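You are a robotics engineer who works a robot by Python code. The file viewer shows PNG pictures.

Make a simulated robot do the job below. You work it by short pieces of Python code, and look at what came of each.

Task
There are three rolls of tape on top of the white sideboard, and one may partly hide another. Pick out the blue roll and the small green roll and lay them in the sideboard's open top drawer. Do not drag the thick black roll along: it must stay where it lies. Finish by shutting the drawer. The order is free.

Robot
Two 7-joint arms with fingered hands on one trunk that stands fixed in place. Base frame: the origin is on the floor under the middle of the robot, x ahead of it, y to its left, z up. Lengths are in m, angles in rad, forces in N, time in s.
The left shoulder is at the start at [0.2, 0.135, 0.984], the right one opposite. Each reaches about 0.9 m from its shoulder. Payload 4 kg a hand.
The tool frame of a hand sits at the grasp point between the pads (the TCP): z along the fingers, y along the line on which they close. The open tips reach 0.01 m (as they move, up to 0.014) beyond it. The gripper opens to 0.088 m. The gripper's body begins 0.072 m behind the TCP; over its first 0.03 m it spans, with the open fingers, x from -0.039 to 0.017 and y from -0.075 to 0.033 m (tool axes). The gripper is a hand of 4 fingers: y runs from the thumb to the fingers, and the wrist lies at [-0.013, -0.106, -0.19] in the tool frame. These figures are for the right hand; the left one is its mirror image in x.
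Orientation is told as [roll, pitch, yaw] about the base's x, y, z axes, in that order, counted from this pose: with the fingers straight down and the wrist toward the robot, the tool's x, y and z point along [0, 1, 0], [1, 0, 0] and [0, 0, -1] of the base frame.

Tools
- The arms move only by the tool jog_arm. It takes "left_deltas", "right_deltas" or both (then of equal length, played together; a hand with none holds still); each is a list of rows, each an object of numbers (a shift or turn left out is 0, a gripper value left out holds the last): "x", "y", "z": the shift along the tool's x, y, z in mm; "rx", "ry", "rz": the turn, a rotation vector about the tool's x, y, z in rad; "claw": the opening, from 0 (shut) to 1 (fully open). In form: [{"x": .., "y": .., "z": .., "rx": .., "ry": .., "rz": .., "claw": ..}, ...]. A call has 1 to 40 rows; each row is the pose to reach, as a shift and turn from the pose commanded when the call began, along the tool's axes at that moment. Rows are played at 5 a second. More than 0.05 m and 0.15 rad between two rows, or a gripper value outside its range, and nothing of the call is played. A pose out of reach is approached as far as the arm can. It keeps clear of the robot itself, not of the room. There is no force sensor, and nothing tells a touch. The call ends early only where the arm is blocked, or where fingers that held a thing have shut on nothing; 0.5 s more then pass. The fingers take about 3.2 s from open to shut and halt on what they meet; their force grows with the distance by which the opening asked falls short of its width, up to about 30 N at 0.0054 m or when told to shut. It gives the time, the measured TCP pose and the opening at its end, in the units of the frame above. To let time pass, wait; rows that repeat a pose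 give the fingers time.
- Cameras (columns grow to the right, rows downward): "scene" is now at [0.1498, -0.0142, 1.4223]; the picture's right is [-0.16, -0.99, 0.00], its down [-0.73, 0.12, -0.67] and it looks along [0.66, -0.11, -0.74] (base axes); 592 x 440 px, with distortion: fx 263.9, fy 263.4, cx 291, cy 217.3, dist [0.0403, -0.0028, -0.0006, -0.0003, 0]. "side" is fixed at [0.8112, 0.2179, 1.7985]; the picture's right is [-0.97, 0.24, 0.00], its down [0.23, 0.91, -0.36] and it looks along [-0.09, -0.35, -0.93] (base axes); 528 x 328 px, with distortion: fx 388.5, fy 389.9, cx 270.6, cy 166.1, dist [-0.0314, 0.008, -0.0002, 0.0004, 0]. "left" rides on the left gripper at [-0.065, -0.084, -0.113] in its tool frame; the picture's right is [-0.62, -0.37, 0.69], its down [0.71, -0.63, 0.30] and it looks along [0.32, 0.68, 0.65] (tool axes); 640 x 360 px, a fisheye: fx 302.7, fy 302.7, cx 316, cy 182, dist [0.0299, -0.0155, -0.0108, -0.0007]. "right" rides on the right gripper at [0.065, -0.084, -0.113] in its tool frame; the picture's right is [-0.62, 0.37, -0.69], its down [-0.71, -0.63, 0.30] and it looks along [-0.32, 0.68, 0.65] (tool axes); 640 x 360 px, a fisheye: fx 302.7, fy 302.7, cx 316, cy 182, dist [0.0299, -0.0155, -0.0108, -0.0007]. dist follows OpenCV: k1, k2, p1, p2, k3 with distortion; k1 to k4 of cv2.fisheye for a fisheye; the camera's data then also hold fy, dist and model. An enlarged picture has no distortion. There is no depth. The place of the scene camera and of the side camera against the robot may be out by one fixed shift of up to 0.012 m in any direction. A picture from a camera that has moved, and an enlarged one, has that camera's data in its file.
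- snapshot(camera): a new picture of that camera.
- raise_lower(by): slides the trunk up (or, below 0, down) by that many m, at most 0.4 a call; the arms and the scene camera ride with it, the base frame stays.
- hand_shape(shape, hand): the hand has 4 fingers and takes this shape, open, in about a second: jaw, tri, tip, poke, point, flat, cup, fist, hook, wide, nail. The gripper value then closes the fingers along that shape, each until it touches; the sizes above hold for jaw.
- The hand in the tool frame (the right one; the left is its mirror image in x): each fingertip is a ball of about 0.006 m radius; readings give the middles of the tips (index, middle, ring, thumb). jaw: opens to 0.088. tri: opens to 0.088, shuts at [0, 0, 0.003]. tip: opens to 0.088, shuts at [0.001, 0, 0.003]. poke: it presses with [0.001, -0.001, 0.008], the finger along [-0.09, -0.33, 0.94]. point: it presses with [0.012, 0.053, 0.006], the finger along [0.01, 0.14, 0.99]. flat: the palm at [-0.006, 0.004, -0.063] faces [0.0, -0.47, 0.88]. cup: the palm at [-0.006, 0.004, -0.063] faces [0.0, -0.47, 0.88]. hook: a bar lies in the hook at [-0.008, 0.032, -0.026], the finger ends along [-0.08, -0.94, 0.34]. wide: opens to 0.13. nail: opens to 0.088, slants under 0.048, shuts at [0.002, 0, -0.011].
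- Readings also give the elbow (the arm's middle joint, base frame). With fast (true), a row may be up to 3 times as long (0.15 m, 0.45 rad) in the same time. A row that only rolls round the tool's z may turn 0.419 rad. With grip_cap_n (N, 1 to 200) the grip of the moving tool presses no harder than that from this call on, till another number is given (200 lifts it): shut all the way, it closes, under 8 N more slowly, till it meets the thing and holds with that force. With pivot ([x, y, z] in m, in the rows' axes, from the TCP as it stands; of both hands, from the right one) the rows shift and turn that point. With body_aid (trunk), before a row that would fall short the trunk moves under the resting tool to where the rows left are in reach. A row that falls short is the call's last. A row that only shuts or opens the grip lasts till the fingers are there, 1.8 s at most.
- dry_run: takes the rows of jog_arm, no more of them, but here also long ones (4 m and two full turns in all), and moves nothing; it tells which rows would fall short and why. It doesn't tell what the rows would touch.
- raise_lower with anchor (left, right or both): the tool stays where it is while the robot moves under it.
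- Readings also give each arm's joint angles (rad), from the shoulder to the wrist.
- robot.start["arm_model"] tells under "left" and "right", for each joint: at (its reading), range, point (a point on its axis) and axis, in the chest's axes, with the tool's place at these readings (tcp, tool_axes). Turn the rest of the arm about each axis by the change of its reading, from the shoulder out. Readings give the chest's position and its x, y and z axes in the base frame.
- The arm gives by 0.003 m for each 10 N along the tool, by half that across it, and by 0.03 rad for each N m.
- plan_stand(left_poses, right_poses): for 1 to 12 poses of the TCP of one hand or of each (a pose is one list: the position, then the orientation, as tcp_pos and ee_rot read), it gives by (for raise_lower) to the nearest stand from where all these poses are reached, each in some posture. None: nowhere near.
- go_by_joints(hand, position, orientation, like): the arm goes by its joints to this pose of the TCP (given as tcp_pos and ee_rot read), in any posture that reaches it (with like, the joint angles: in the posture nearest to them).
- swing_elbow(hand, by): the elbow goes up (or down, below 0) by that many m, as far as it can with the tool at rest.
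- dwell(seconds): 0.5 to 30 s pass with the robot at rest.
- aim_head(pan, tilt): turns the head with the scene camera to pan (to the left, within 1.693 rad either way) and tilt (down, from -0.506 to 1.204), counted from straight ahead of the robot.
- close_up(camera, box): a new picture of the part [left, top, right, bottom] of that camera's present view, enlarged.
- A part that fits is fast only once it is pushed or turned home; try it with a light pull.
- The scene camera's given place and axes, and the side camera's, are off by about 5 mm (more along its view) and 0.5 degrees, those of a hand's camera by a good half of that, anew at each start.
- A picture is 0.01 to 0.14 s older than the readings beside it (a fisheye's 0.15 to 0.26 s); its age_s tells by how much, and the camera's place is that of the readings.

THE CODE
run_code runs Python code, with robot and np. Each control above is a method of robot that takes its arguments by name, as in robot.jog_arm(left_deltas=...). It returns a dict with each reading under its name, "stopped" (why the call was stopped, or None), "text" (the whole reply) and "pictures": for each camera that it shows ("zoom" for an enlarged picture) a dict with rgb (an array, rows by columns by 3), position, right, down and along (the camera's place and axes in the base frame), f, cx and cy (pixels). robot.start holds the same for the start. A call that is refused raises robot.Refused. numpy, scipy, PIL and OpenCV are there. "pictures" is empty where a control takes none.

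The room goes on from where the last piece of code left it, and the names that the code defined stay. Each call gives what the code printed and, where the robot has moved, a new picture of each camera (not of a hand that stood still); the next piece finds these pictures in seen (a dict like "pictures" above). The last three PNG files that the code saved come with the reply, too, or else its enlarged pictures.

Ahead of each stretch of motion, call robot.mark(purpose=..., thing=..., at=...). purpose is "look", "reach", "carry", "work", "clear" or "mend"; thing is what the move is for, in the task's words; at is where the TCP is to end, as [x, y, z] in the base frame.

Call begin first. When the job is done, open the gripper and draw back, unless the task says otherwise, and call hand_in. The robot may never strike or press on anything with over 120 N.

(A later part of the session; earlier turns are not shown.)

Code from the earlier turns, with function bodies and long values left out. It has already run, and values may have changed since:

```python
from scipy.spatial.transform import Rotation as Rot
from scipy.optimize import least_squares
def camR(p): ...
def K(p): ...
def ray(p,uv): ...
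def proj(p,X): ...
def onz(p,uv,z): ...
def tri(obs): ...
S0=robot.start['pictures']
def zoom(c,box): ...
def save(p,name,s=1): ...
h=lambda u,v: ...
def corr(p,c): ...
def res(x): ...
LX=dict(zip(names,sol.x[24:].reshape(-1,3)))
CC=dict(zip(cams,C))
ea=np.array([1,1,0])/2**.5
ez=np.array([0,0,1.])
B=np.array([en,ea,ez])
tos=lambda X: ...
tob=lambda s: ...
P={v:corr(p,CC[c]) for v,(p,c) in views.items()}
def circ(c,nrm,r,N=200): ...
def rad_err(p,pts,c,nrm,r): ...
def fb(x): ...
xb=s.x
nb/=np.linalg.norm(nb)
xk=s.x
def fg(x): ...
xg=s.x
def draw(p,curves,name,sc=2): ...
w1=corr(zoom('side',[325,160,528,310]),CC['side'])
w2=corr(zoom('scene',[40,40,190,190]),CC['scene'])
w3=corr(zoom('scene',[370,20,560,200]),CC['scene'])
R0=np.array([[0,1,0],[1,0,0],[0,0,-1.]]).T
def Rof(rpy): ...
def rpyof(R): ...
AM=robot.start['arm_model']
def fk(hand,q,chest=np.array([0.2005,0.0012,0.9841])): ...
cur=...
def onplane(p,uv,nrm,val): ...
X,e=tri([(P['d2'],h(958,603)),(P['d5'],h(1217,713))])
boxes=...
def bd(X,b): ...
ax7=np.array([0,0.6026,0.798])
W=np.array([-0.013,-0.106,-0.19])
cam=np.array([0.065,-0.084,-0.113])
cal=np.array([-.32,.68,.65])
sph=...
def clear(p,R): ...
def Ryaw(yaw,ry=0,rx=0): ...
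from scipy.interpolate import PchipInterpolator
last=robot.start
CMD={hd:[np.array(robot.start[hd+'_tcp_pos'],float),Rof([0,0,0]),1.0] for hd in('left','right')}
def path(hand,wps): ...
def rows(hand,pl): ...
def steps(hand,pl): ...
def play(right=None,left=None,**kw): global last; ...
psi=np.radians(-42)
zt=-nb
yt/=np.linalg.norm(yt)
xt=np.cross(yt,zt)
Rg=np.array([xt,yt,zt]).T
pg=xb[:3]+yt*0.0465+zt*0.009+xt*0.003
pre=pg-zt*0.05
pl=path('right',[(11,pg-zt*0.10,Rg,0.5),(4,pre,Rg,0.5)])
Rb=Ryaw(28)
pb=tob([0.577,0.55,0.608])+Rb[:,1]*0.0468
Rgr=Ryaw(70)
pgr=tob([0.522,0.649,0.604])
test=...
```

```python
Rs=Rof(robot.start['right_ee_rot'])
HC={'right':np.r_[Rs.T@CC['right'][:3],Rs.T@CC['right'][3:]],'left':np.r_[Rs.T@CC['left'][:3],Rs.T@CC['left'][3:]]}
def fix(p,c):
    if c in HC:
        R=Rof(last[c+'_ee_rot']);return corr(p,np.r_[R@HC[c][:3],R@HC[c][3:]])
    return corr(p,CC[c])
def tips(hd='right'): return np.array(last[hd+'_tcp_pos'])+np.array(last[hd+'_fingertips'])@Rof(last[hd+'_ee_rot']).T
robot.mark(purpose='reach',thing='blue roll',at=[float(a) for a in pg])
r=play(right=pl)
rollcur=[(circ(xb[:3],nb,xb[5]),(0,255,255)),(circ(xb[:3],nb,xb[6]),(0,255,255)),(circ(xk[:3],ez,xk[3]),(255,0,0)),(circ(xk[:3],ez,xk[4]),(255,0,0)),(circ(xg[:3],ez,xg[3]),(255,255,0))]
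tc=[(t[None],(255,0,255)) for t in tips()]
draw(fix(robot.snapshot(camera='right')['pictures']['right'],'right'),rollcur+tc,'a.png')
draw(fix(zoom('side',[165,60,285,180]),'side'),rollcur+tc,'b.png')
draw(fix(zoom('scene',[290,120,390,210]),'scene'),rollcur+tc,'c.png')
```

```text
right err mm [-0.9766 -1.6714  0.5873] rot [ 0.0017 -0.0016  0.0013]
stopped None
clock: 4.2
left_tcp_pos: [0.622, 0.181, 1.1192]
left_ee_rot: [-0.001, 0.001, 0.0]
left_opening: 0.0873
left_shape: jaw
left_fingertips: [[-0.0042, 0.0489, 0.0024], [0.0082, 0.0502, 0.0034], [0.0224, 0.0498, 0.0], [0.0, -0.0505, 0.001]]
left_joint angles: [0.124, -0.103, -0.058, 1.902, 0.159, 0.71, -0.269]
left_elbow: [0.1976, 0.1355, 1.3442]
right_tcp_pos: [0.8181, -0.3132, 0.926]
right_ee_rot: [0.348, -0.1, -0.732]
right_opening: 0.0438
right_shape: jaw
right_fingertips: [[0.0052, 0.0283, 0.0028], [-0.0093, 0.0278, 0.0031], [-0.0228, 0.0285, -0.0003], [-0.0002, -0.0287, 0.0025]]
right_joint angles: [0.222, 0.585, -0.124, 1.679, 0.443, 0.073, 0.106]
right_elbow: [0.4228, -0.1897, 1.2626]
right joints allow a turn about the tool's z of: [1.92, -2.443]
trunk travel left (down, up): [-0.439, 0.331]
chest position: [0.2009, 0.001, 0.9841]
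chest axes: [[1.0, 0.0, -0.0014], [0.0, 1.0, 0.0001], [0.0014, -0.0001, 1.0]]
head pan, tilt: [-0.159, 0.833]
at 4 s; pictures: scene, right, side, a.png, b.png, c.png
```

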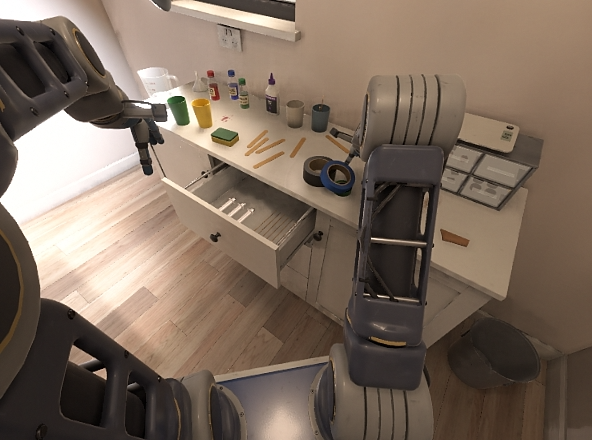

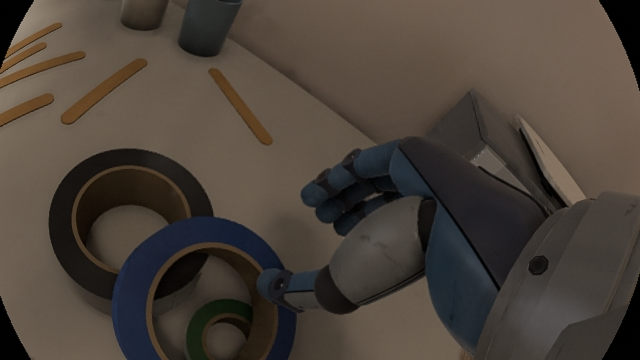

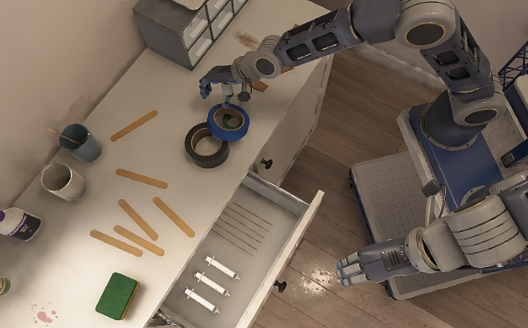

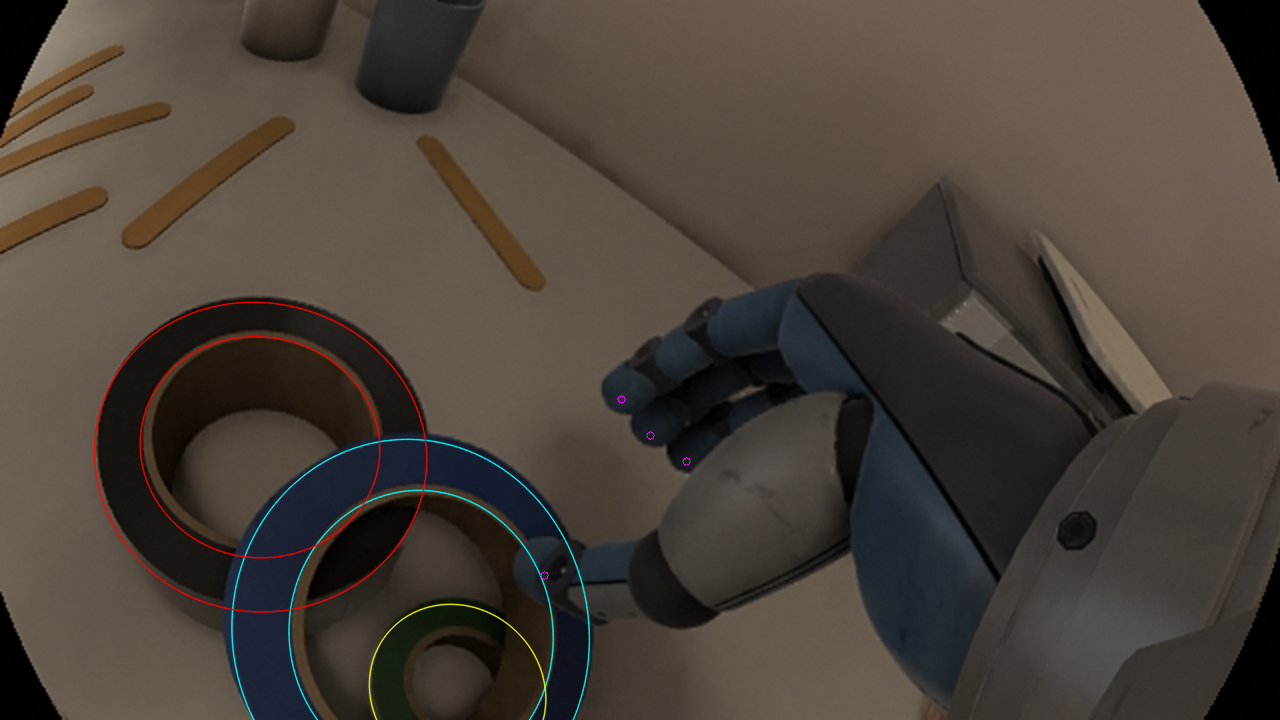

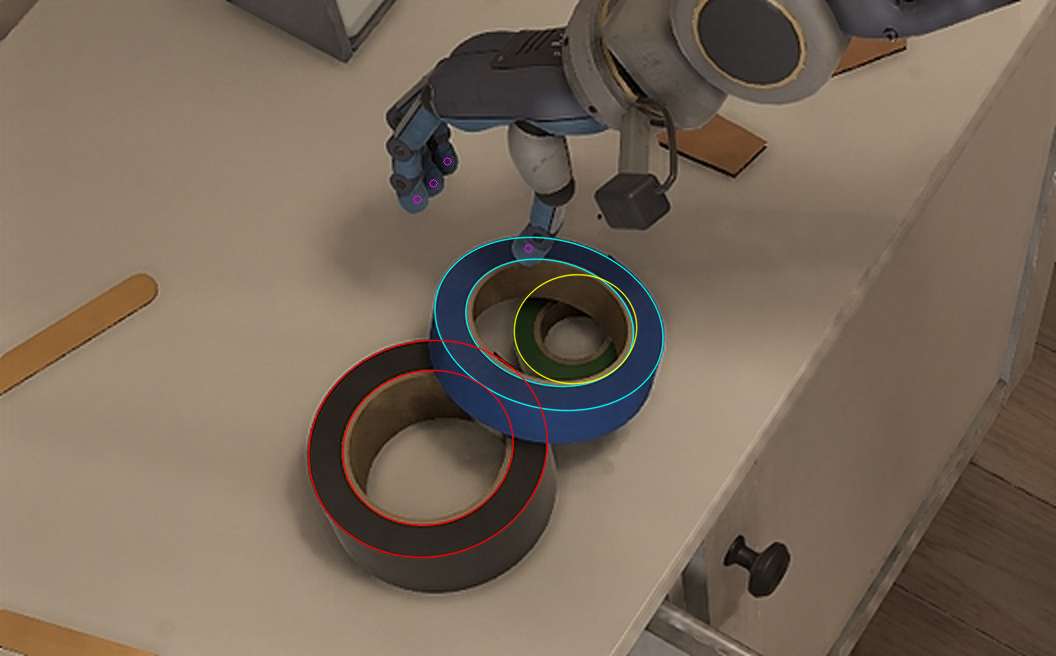

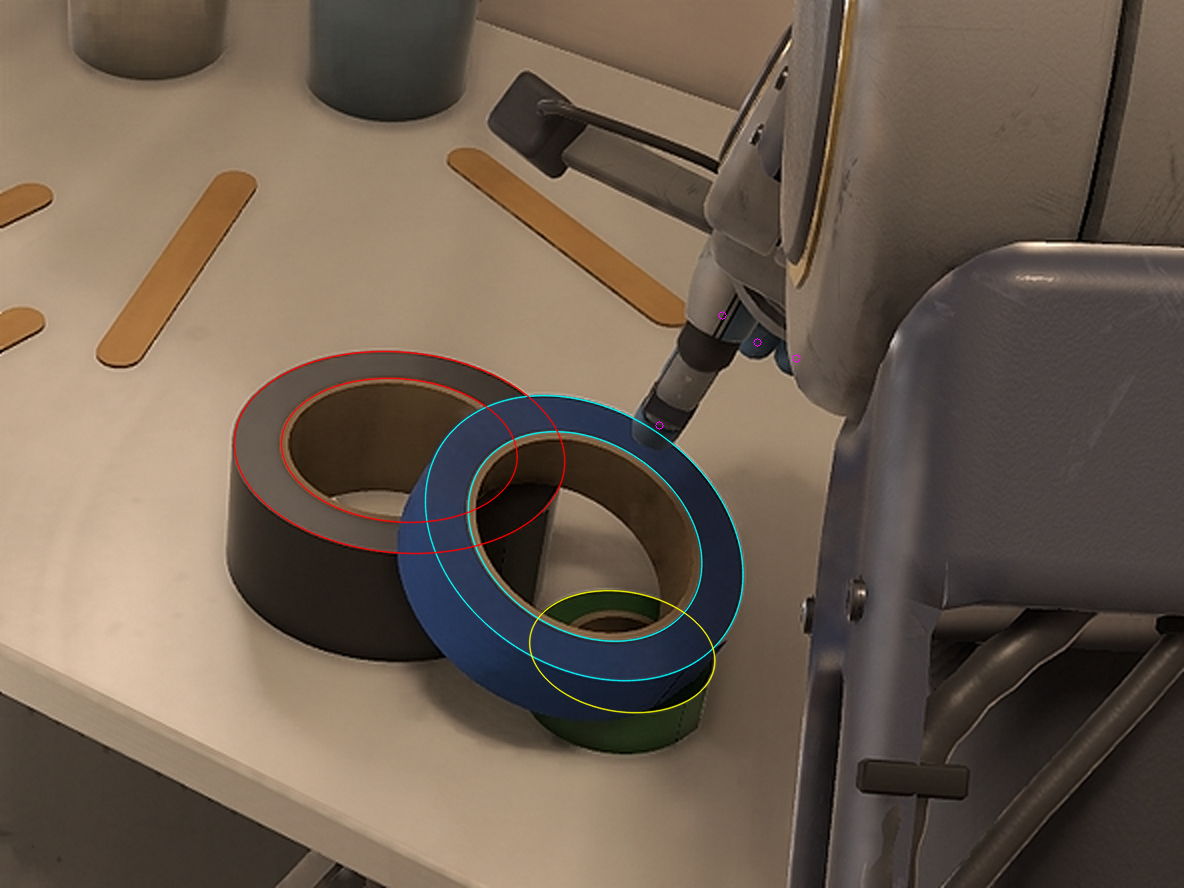

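```python
pg2=pg+zt*0.002+xt*0.001
pl=path('right',[(6,pg2,Rg,0.42)])
pl+=[(pg2,Rg,0.0)]*2
r=play(right=pl,grip_cap_n=18)
tc=[(t[None],(255,0,255)) for t in tips()]
draw(fix(robot.snapshot(camera='right')['pictures']['right'],'right'),rollcur+tc,'a.png')
draw(fix(zoom('side',[165,70,275,180]),'side'),rollcur+tc,'b.png')
draw(fix(zoom('scene',[290,120,390,210]),'scene'),rollcur+tc,'c.png')
```

```text
right err mm [-0.899  -0.1214 -0.1704] rot [0.0023 0.0006 0.0052]
stopped None
clock: 7.8
left_tcp_pos: [0.622, 0.181, 1.1192]
left_ee_rot: [-0.001, 0.001, 0.0]
left_opening: 0.0873
left_shape: jaw
left_fingertips: [[-0.0042, 0.0489, 0.0024], [0.0082, 0.0502, 0.0034], [0.0224, 0.0498, 0.0], [0.0, -0.0505, 0.001]]
left_joint angles: [0.124, -0.103, -0.058, 1.902, 0.159, 0.71, -0.269]
left_elbow: [0.1976, 0.1355, 1.3442]
right_tcp_pos: [0.8342, -0.3011, 0.8769]
right_ee_rot: [0.347, -0.098, -0.728]
right_opening: 0.0098
right_shape: jaw
right_fingertips: [[0.0064, 0.0087, 0.004], [-0.01, 0.0085, 0.0029], [-0.0235, 0.0038, 0.0002], [0.0007, -0.0143, 0.0013]]
right_joint angles: [0.229, 0.688, -0.075, 1.667, 0.449, -0.026, 0.113]
right_elbow: [0.4525, -0.1983, 1.2395]
right joints allow a turn about the tool's z of: [1.92, -2.443]
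trunk travel left (down, up): [-0.439, 0.331]
chest position: [0.2009, 0.001, 0.9841]
chest axes: [[1.0, 0.0, -0.0015], [0.0, 1.0, 0.0001], [0.0015, -0.0001, 1.0]]
head pan, tilt: [-0.159, 0.833]
at 8 s; pictures: scene, right, side, a.png, b.png, c.png
```

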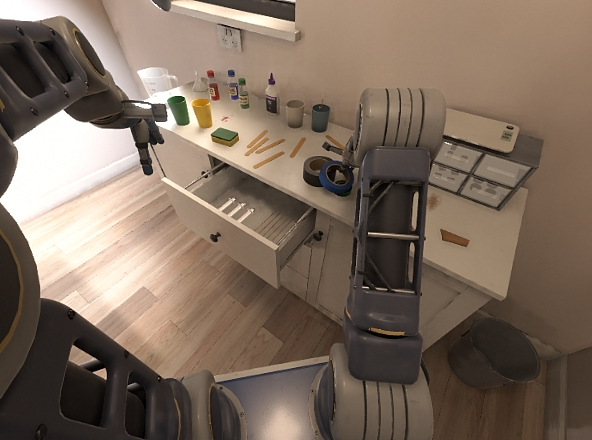

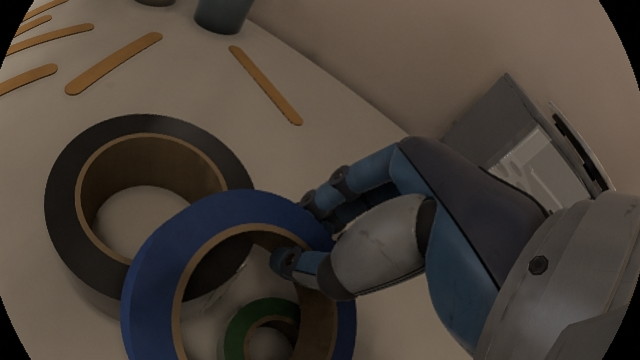

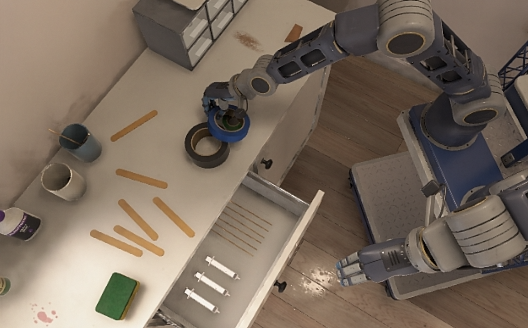

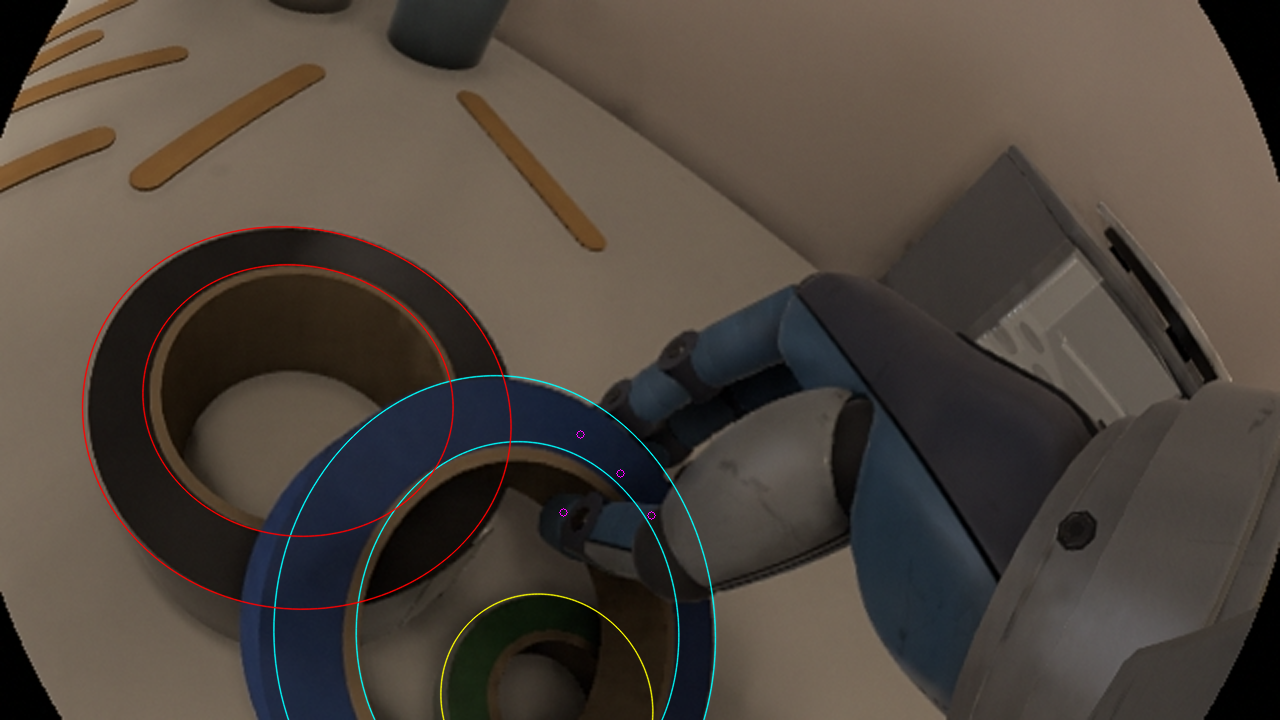

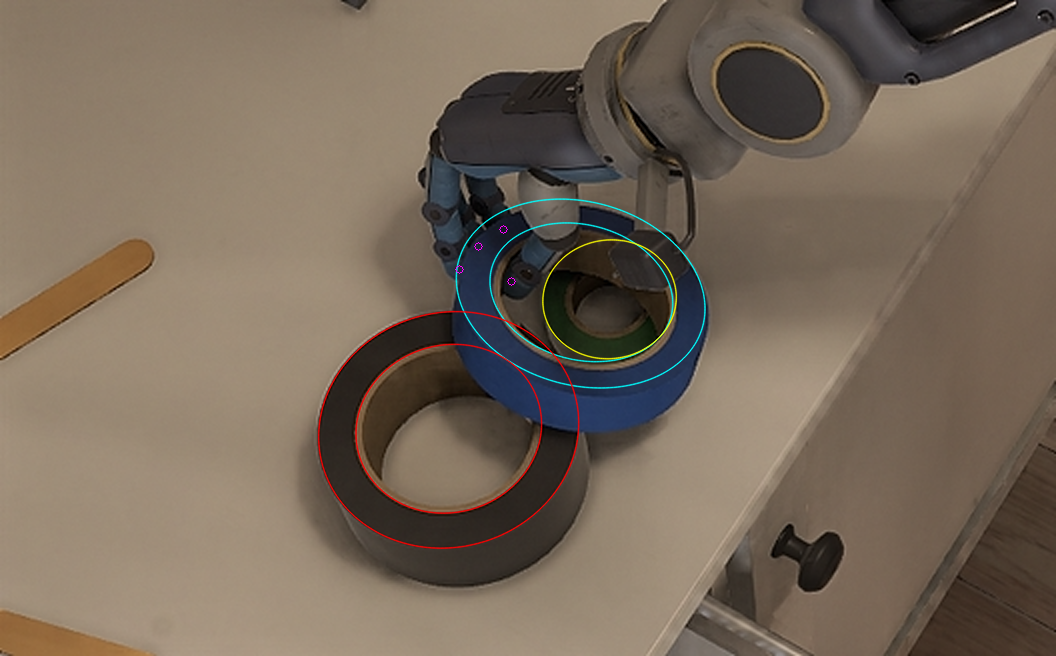

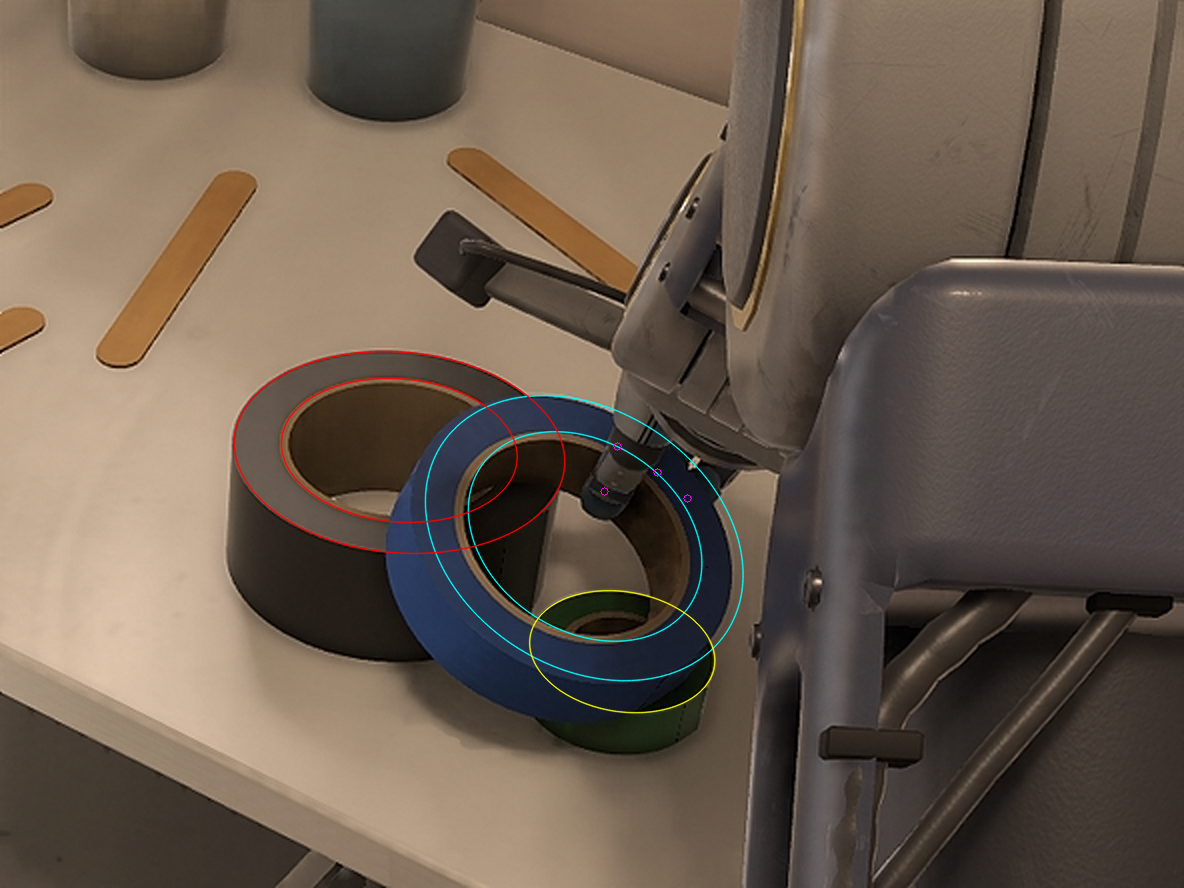

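```python
Rb=Ryaw(32);pb=tob([0.577,0.55,0.608])+Rb[:,1]*0.049
robot.mark(purpose='carry',thing='blue roll',at=[float(a) for a in pb])
pl=path('right',[(6,pg2+ez*0.06,Rg,0.0)])
r=play(right=pl)
tc=[(t[None],(255,0,255)) for t in tips()]
v1=fix(robot.snapshot(camera='right')['pictures']['right'],'right');v2=fix(zoom('side',[165,60,285,180]),'side');v3=fix(zoom('scene',[290,120,390,210]),'scene')
draw(v1,rollcur[2:]+tc,'a.png');draw(v2,rollcur[2:]+tc,'b.png');draw(v3,rollcur[2:]+tc,'c.png')
```

```text
right err mm [-0.299   0.8786  0.9296] rot [-0.0005 -0.001   0.0021]
stopped None
clock: 9.5
left_tcp_pos: [0.622, 0.181, 1.1192]
left_ee_rot: [-0.001, 0.001, 0.0]
left_opening: 0.0873
left_shape: jaw
left_fingertips: [[-0.0042, 0.0489, 0.0024], [0.0082, 0.0502, 0.0034], [0.0224, 0.0498, 0.0], [0.0, -0.0505, 0.001]]
left_joint angles: [0.124, -0.103, -0.058, 1.902, 0.159, 0.71, -0.269]
left_elbow: [0.1976, 0.1355, 1.3442]
right_tcp_pos: [0.8348, -0.3001, 0.938]
right_ee_rot: [0.346, -0.101, -0.731]
right_opening: 0.0081
right_shape: jaw
right_fingertips: [[0.0046, 0.0073, 0.0033], [-0.0097, 0.0089, 0.0025], [-0.0235, 0.0038, 0.0002], [0.0, -0.0149, 0.002]]
right_joint angles: [0.126, 0.604, -0.22, 1.616, 0.454, 0.131, 0.152]
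right_elbow: [0.4319, -0.1707, 1.2591]
right joints allow a turn about the tool's z of: [1.745, -2.269]
trunk travel left (down, up): [-0.439, 0.331]
chest position: [0.2009, 0.001, 0.984]
chest axes: [[1.0, 0.0, -0.0015], [0.0, 1.0, 0.0001], [0.0015, -0.0001, 1.0]]
head pan, tilt: [-0.159, 0.833]
at 9 s; pictures: scene, right, side, a.png, b.png, c.png
```

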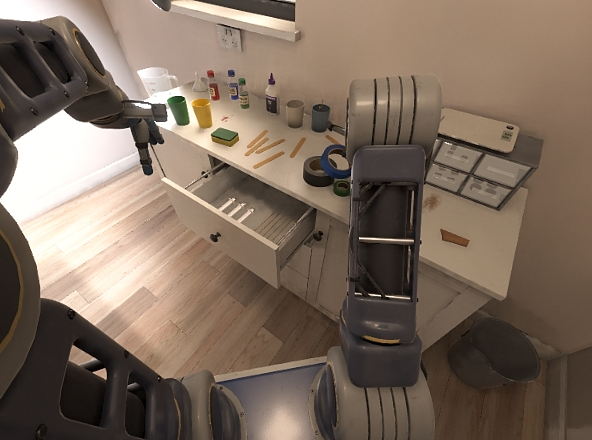

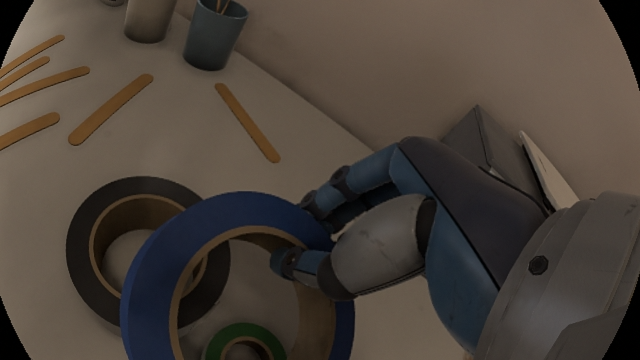

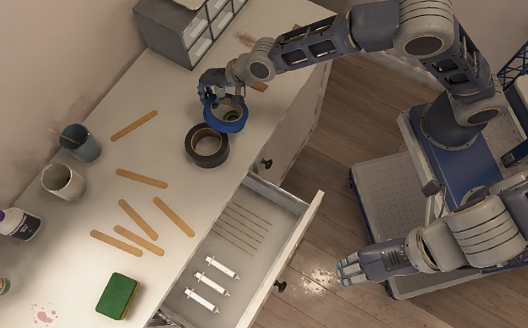

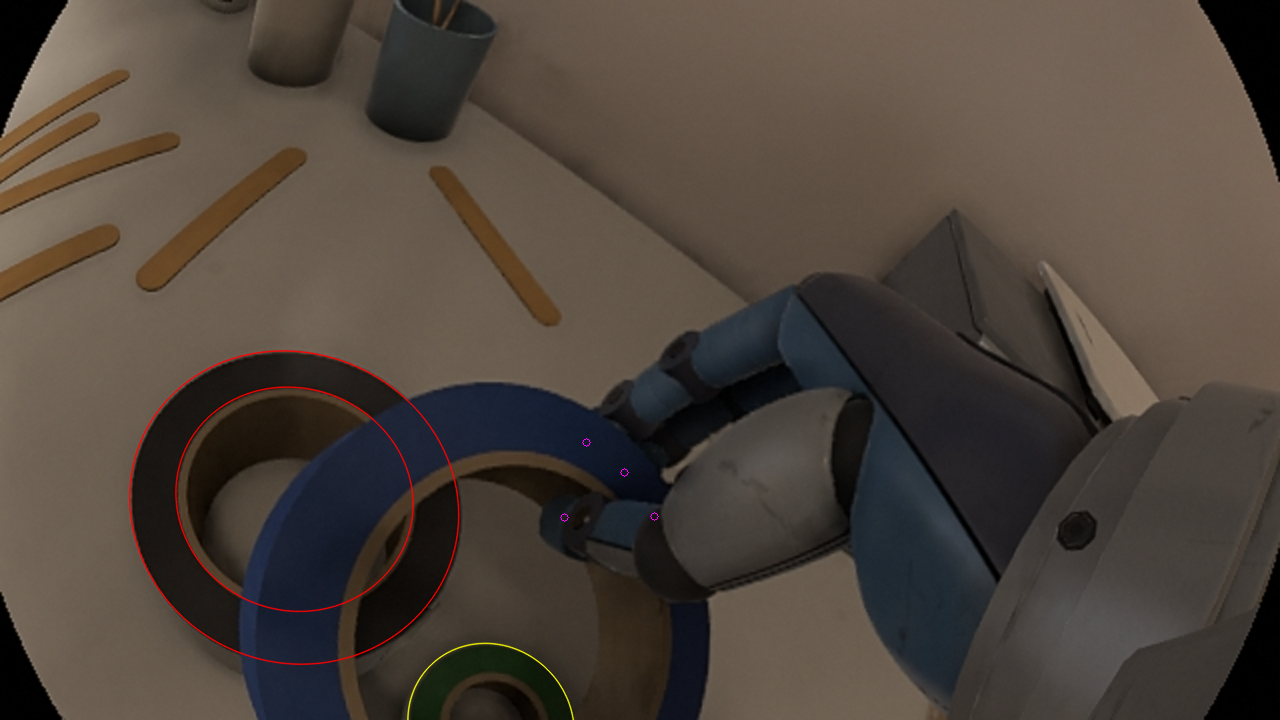

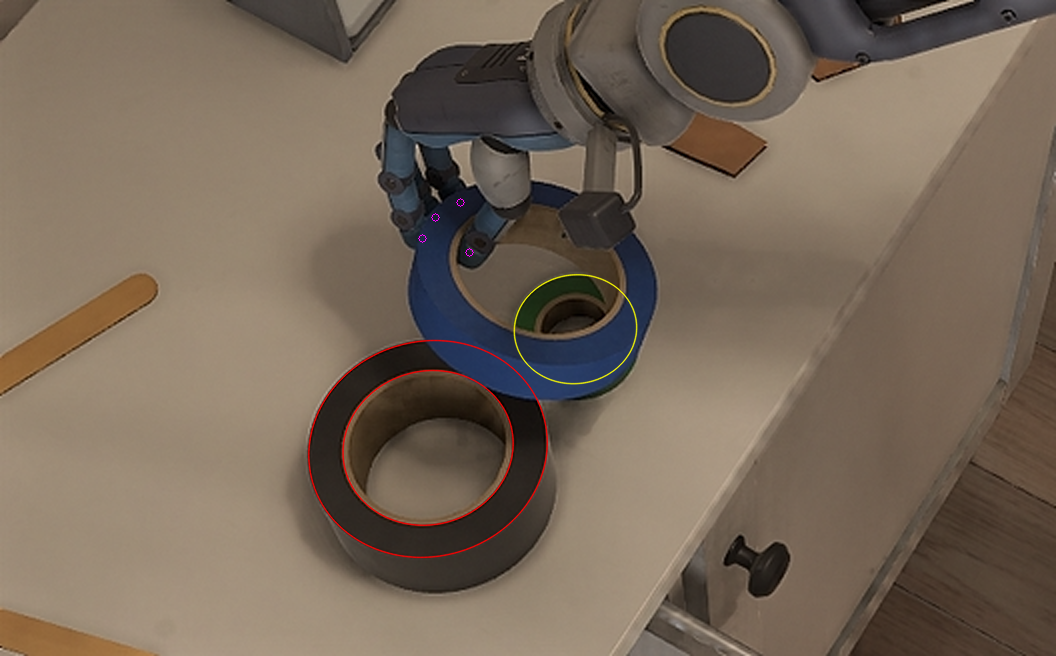

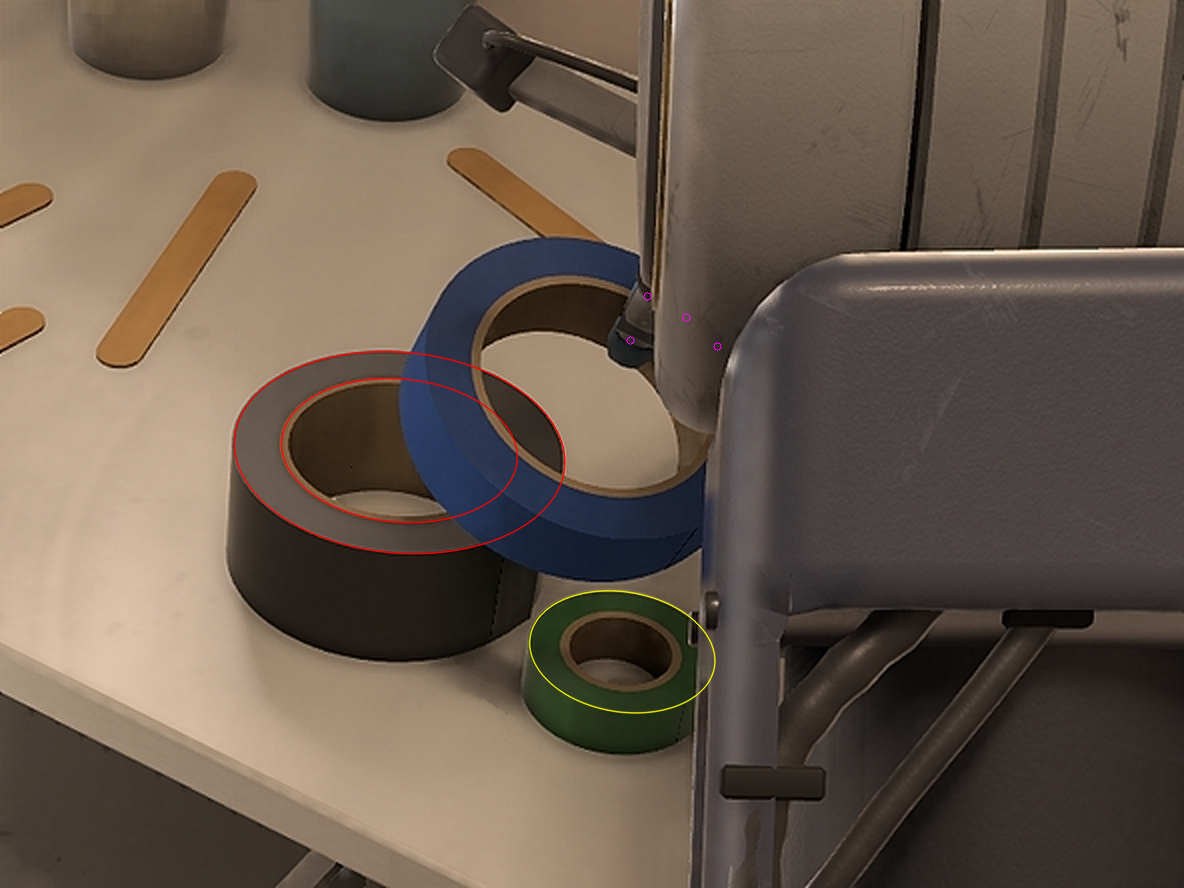

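```python
H=lambda l:[h(*a) for a in l]
def fitroll(obs,c0,n0,ro,rc,ht):
    def f(x):
        c=x[:3];nrm=np.array([x[3],x[4],1]);nrm/=np.linalg.norm(nrm);r=[]
        for p,pts in obs.get('to',[]): r+=list(rad_err(p,H(pts),c,nrm,ro))
        for p,pts in obs.get('co',[]): r+=list(rad_err(p,H(pts),c,nrm,rc))
        for p,pts in obs.get('bo',[]): r+=list(rad_err(p,H(pts),c-nrm*ht,nrm,ro))
        return np.array(r)
    s=least_squares(f,np.r_[c0,n0[:2]/n0[2]]);nrm=np.array([s.x[3],s.x[4],1]);nrm/=np.linalg.norm(nrm)
    return s.x[:3],nrm,np.std(s.fun)
obs={'to':[(v1,[(495,382),(600,413),(709,630),(257,620),(310,470)]),(v2,[(658,285),(570,365),(540,182)]),(v3,[(560,237),(424,350),(620,541),(460,268)])],
'co':[(v1,[(510,451),(339,640),(400,503)]),(v2,[(627,280),(560,340),(449,255)]),(v3,[(575,276),(472,360),(630,497)])],
'bo':[(v1,[(240,620)]),(v2,[(560,400),(408,290),(460,365)]),(v3,[(400,400),(600,581),(470,530)])]}
c,nn,e=fitroll(obs,xb[:3]+ez*.06,nb,.0555,.0408,.025)
Rn=Rof(last['right_ee_rot']);ct=Rn.T@(c-last['right_tcp_pos']);nt=Rn.T@nn
print(c,nn,e,ct,nt)
```

```text
[ 0.7945 -0.2699  0.9408] [-0.3526 -0.1512  0.9235] 0.0008309286756210805 [-0.0015 -0.0496 -0.0089] [-0.0102 -0.0676 -0.9977]
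at 9 s; pictures: none, as the robot has not moved
```

```python
def level(R,nt):
    v=R@nt;ax=np.cross(v,ez);return Rot.from_rotvec(ax/np.linalg.norm(ax)*np.arcsin(np.linalg.norm(ax))).as_matrix()@R
Rb=level(Ryaw(33),nt);cb=tob([0.579,0.55,0.5925+0.025]);pb=cb-Rb@ct
print(tos(pb),rpyof(Rb),clear(pb,Rb)[:5])
def slerp(Ra,Rb_,t): return Rot.from_rotvec(Rot.from_matrix(Rb_@Ra.T).as_rotvec()*t).as_matrix()@Ra
sb=tos(pb);s0=tos(CMD['right'][0])
wps=[(7,tob([0.68,0.49,0.96]),slerp(Rg,Rb,.55),0),(6,tob([sb[0]-0.003,sb[1]-0.005,0.90]),slerp(Rg,Rb,.98),0),(3,tob([sb[0]-0.008,sb[1],0.835]),Rb,0),(6,tob([sb[0]-0.003,sb[1],0.72]),Rb,0)]
pl=path('right',wps);print(steps('right',pl))
for p,R,c in pl:
    ring=np.vstack([circ(p+R@ct-R@nt*k,R@nt,.0555,40) for k in(0,.025)]);sr=tos(ring)
    print(tos(p),round(ring[:,2].min(),3),round(min(bd(q,b) for q in sr for b in boxes.values()),3),clear(p,R)[0])
t=robot.dry_run(right_deltas=rows('right',pl))['text'];print(t)
if 'every row is in reach' in t and steps('right',pl)[1]<0.15:
    r=play(right=pl)
    def held():
        R=Rof(last['right_ee_rot']);p=np.array(last['right_tcp_pos']);return [(circ(p+R@ct,R@nt,.0555),(0,255,255))]+[(t[None],(255,0,255)) for t in tips()]
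    v1=fix(zoom('left',[440,0,610,200]),'left');v2=fix(zoom('side',[170,130,340,300]),'side');v3=fix(zoom('scene',[190,130,340,270]),'scene')
    tg=[(circ(cb-ez*.025,ez,.0555),(255,255,0))]
    draw(v1,held()+tg,'a.png');draw(v2,held()+tg,'b.png');draw(v3,held()+tg,'c.png')
```

```text
[0.5878 0.5981 0.6053] [-0.0103  0.0677  0.5756] [(0.015, ('cam', 'infront')), (0.016, ('wrist', 'top')), (0.018, ('cam', 'front')), (0.024, ('cable', 'front')), (0.034, ('cable', 'infront'))]
(np.float64(0.03193977068131896), 0.14117206956516262)
[0.7985 0.3819 0.9383] 0.897 0.077 (0.141, ('kn', 'top'))
[0.7857 0.3932 0.9416] 0.901 0.081 (0.145, ('kn', 'top'))
[0.767  0.4097 0.9461] 0.907 0.087 (0.15, ('kn', 'top'))
[0.7449 0.4295 0.951 ] 0.914 0.094 (0.156, ('kn', 'top'))
[0.7215 0.4508 0.9555] 0.921 0.101 (0.162, ('kn', 'top'))
[0.6991 0.4716 0.9587] 0.927 0.107 (0.166, ('kn', 'top'))
[0.68 0.49 0.96] 0.93 0.11 (0.167, ('kn', 'top'))
[0.6617 0.5088 0.9575] 0.931 0.111 (0.165, ('kn', 'top'))
[0.6417 0.5303 0.9508] 0.927 0.108 (0.158, ('kn', 'top'))
[0.622  0.5519 0.9407] 0.92 0.102 (0.149, ('kn', 'top'))
[0.6045 0.5713 0.9282] 0.911 0.093 (0.138, ('kn', 'top'))
[0.5914 0.5858 0.9144] 0.9 0.082 (0.128, ('kn', 'top'))
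[0.5848 0.5931 0.9   ] 0.886 0.07 (0.117, ('kn', 'top'))
[0.5823 0.5956 0.8814] 0.868 0.053 (0.1, ('kn', 'top'))
[0.5805 0.5974 0.8578] 0.845 0.035 (0.08, ('kn', 'top'))
[0.5798 0.5981 0.835 ] 0.822 0.025 (0.062, ('kn', 'top'))
[0.5801 0.5981 0.8123] 0.799 0.024 (0.045, ('kn', 'top'))
[0.5811 0.5981 0.787 ] 0.774 0.023 (0.03, ('kn', 'top'))
[0.5823 0.5981 0.7621] 0.749 0.032 (0.024, ('kn', 'top'))
[0.5835 0.5981 0.7407] 0.728 0.047 (0.022, ('kn', 'top'))
[0.5844 0.5981 0.7257] 0.713 0.044 (0.023, ('kn', 'top'))
[0.5848 0.5981 0.72  ] 0.707 0.044 (0.023, ('palm', 'top'))
every row is in reach
right fingertips at the last pose, as now bent (base frame): [[0.839, 0.017, 0.717], [0.848, 0.006, 0.717], [0.851, -0.008, 0.72], [0.823, 0.001, 0.719]]
right err mm [-2.2228 -0.0232  1.4   ] rot [-0.0028 -0.0026 -0.0034]
stopped None
clock: 14.3
left_tcp_pos: [0.622, 0.1812, 1.1192]
left_ee_rot: [-0.001, 0.001, 0.0]
left_opening: 0.0873
left_shape: jaw
left_fingertips: [[-0.0042, 0.0489, 0.0024], [0.0082, 0.0502, 0.0034], [0.0224, 0.0498, 0.0], [0.0, -0.0505, 0.001]]
left_joint angles: [0.124, -0.103, -0.058, 1.902, 0.159, 0.71, -0.269]
left_elbow: [0.1976, 0.1355, 1.3442]
right_tcp_pos: [0.8342, 0.0094, 0.7214]
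right_ee_rot: [-0.014, 0.067, 0.572]
right_opening: 0.0081
right_shape: jaw
right_fingertips: [[0.0046, 0.0073, 0.0033], [-0.0097, 0.0089, 0.0025], [-0.0235, 0.0038, 0.0002], [0.0, -0.0149, 0.002]]
right_joint angles: [0.028, 1.061, 0.295, 1.388, 0.047, 0.19, -0.572]
right_elbow: [0.5334, -0.1351, 1.1294]
right joints allow a turn about the tool's z of: [2.094, -1.047]
trunk travel left (down, up): [-0.439, 0.331]
chest position: [0.201, 0.0012, 0.984]
chest axes: [[1.0, 0.0, -0.0016], [0.0, 1.0, -0.0001], [0.0016, 0.0001, 1.0]]
head pan, tilt: [-0.159, 0.833]
at 14 s; pictures: scene, right, side, a.png, b.png, c.png
```

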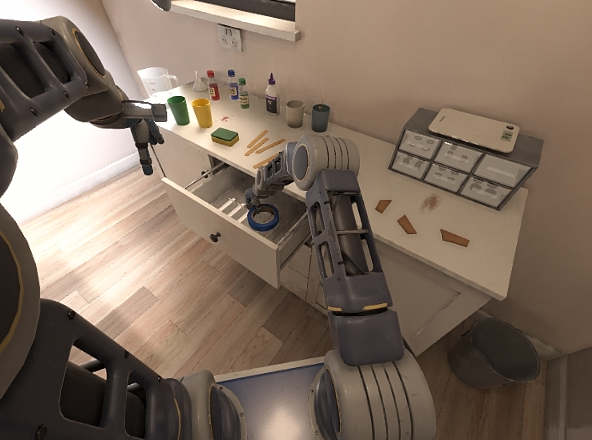

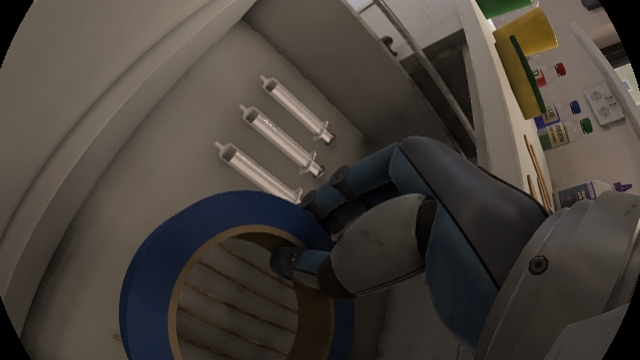

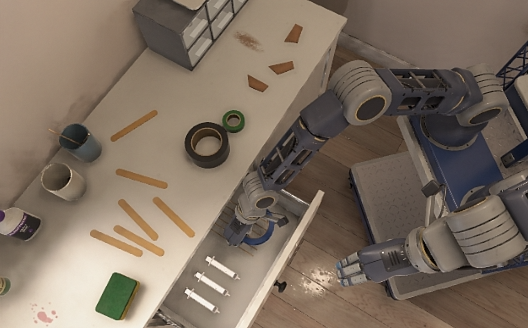

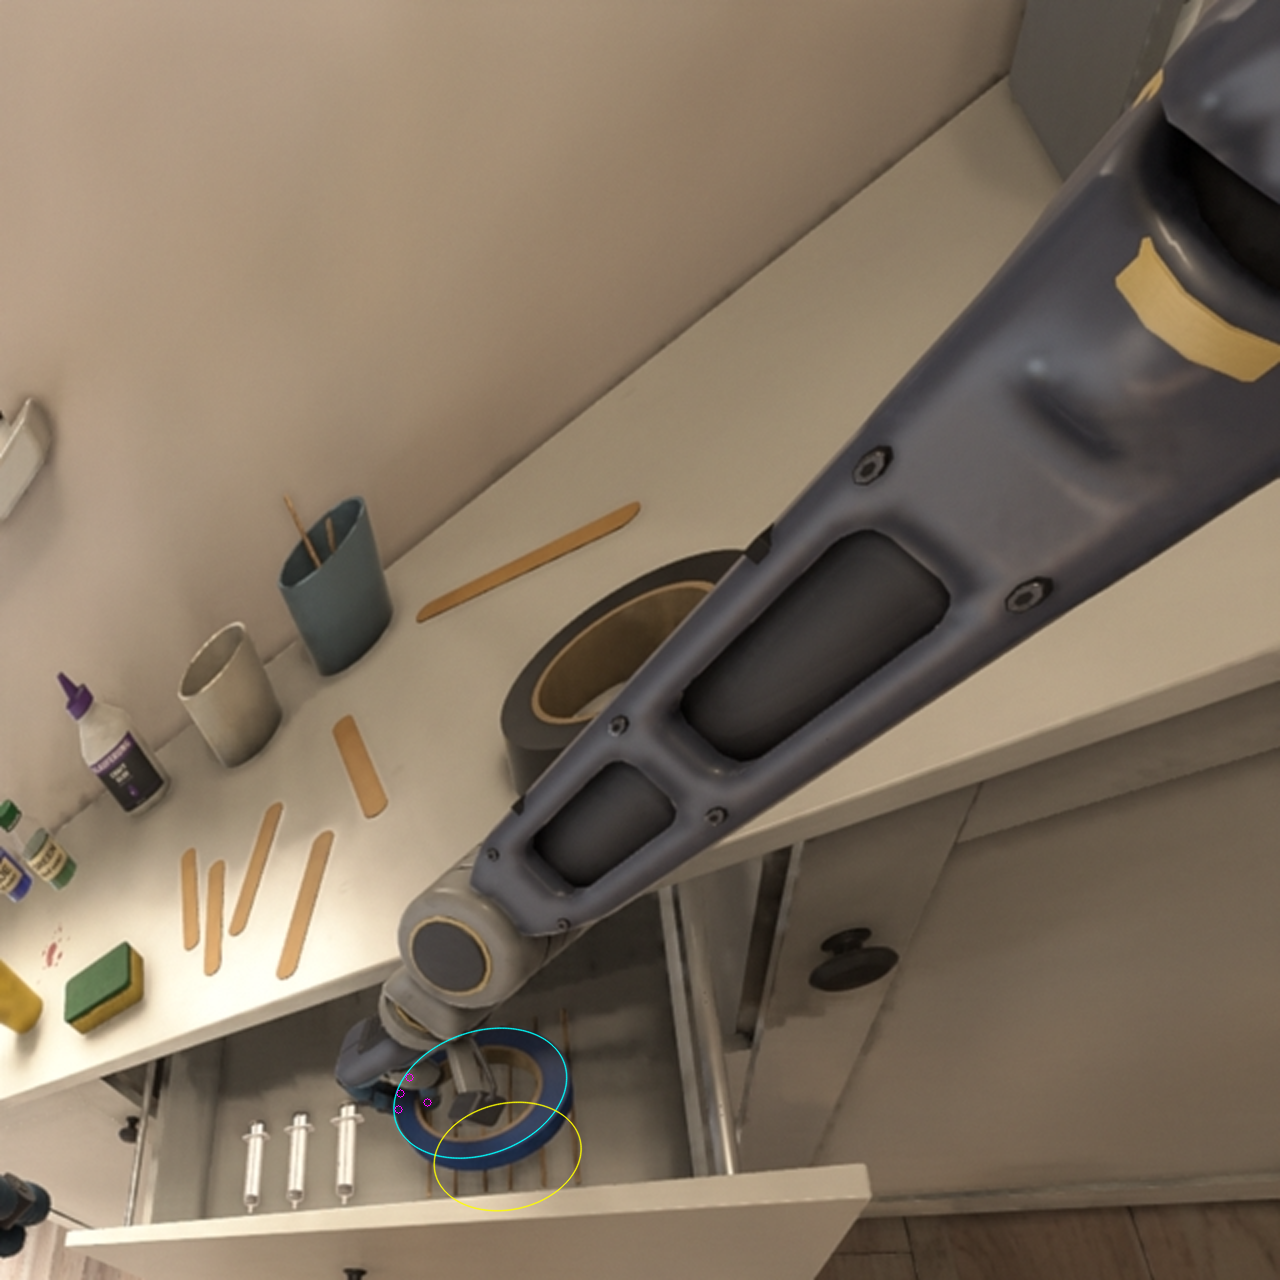

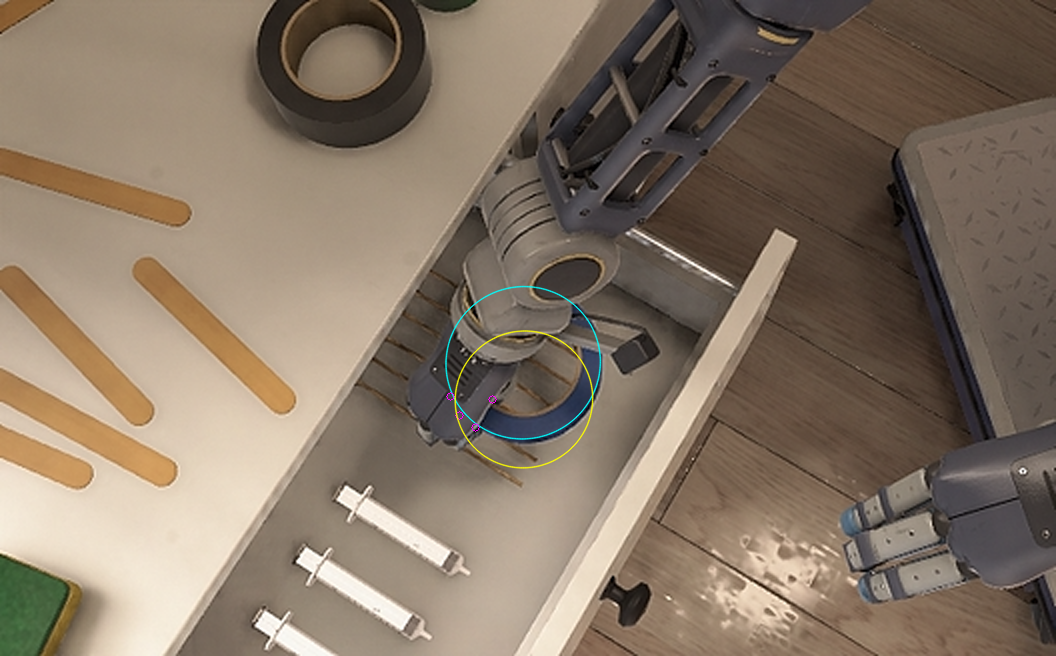

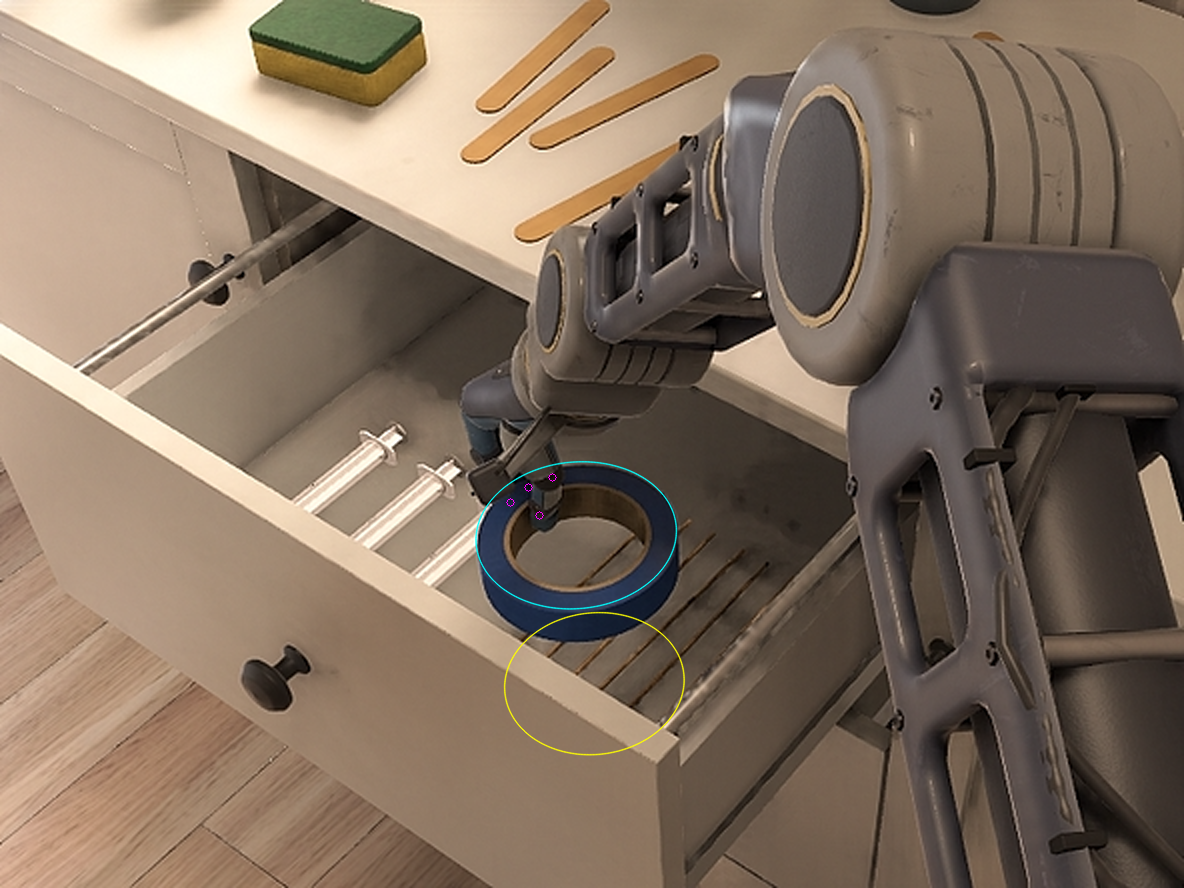

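```python
print('wrist edge',tos(onz(v2,H([(481,195),(500,165)]),0.91)),'cam',tos(onz(v2,H([(661,355),(628,375)]),0.845)))
print('top edge',tos(onz(v2,H([(470,200),(400,295)]),0.82)),'front inner',tos(onz(v2,H([(690,362),(650,430)]),0.7956)))
T,R,pts,axs=fk('right',last['right_joint angles']);print(tos(pts[5]),tos(axs[5]))
vr=fix(robot.snapshot(camera='right')['pictures']['right'],'right')
draw(vr,[(LX[k][None],(0,255,0)) for k in('s1','s2','s3','s3b','k1','k2','k4','k6')]+held(),'a.png')
g1=fix(zoom('side',[190,95,260,160]),'side');draw(g1,rollcur[2:],'b.png')
```

```text
wrist edge [[0.6255 0.5023 0.91  ]
 [0.6259 0.4793 0.91  ]] cam [[0.483  0.5181 0.845 ]
 [0.4946 0.5403 0.845 ]]
top edge [[0.6515 0.4864 0.82  ]
 [0.6555 0.5673 0.82  ]] front inner [[0.4673 0.5012 0.7956]
 [0.4675 0.5549 0.7956]]
[0.5722 0.5026 0.9195] [-0.7317  0.6201  0.283 ]
at 14 s; pictures: a.png, b.png
```

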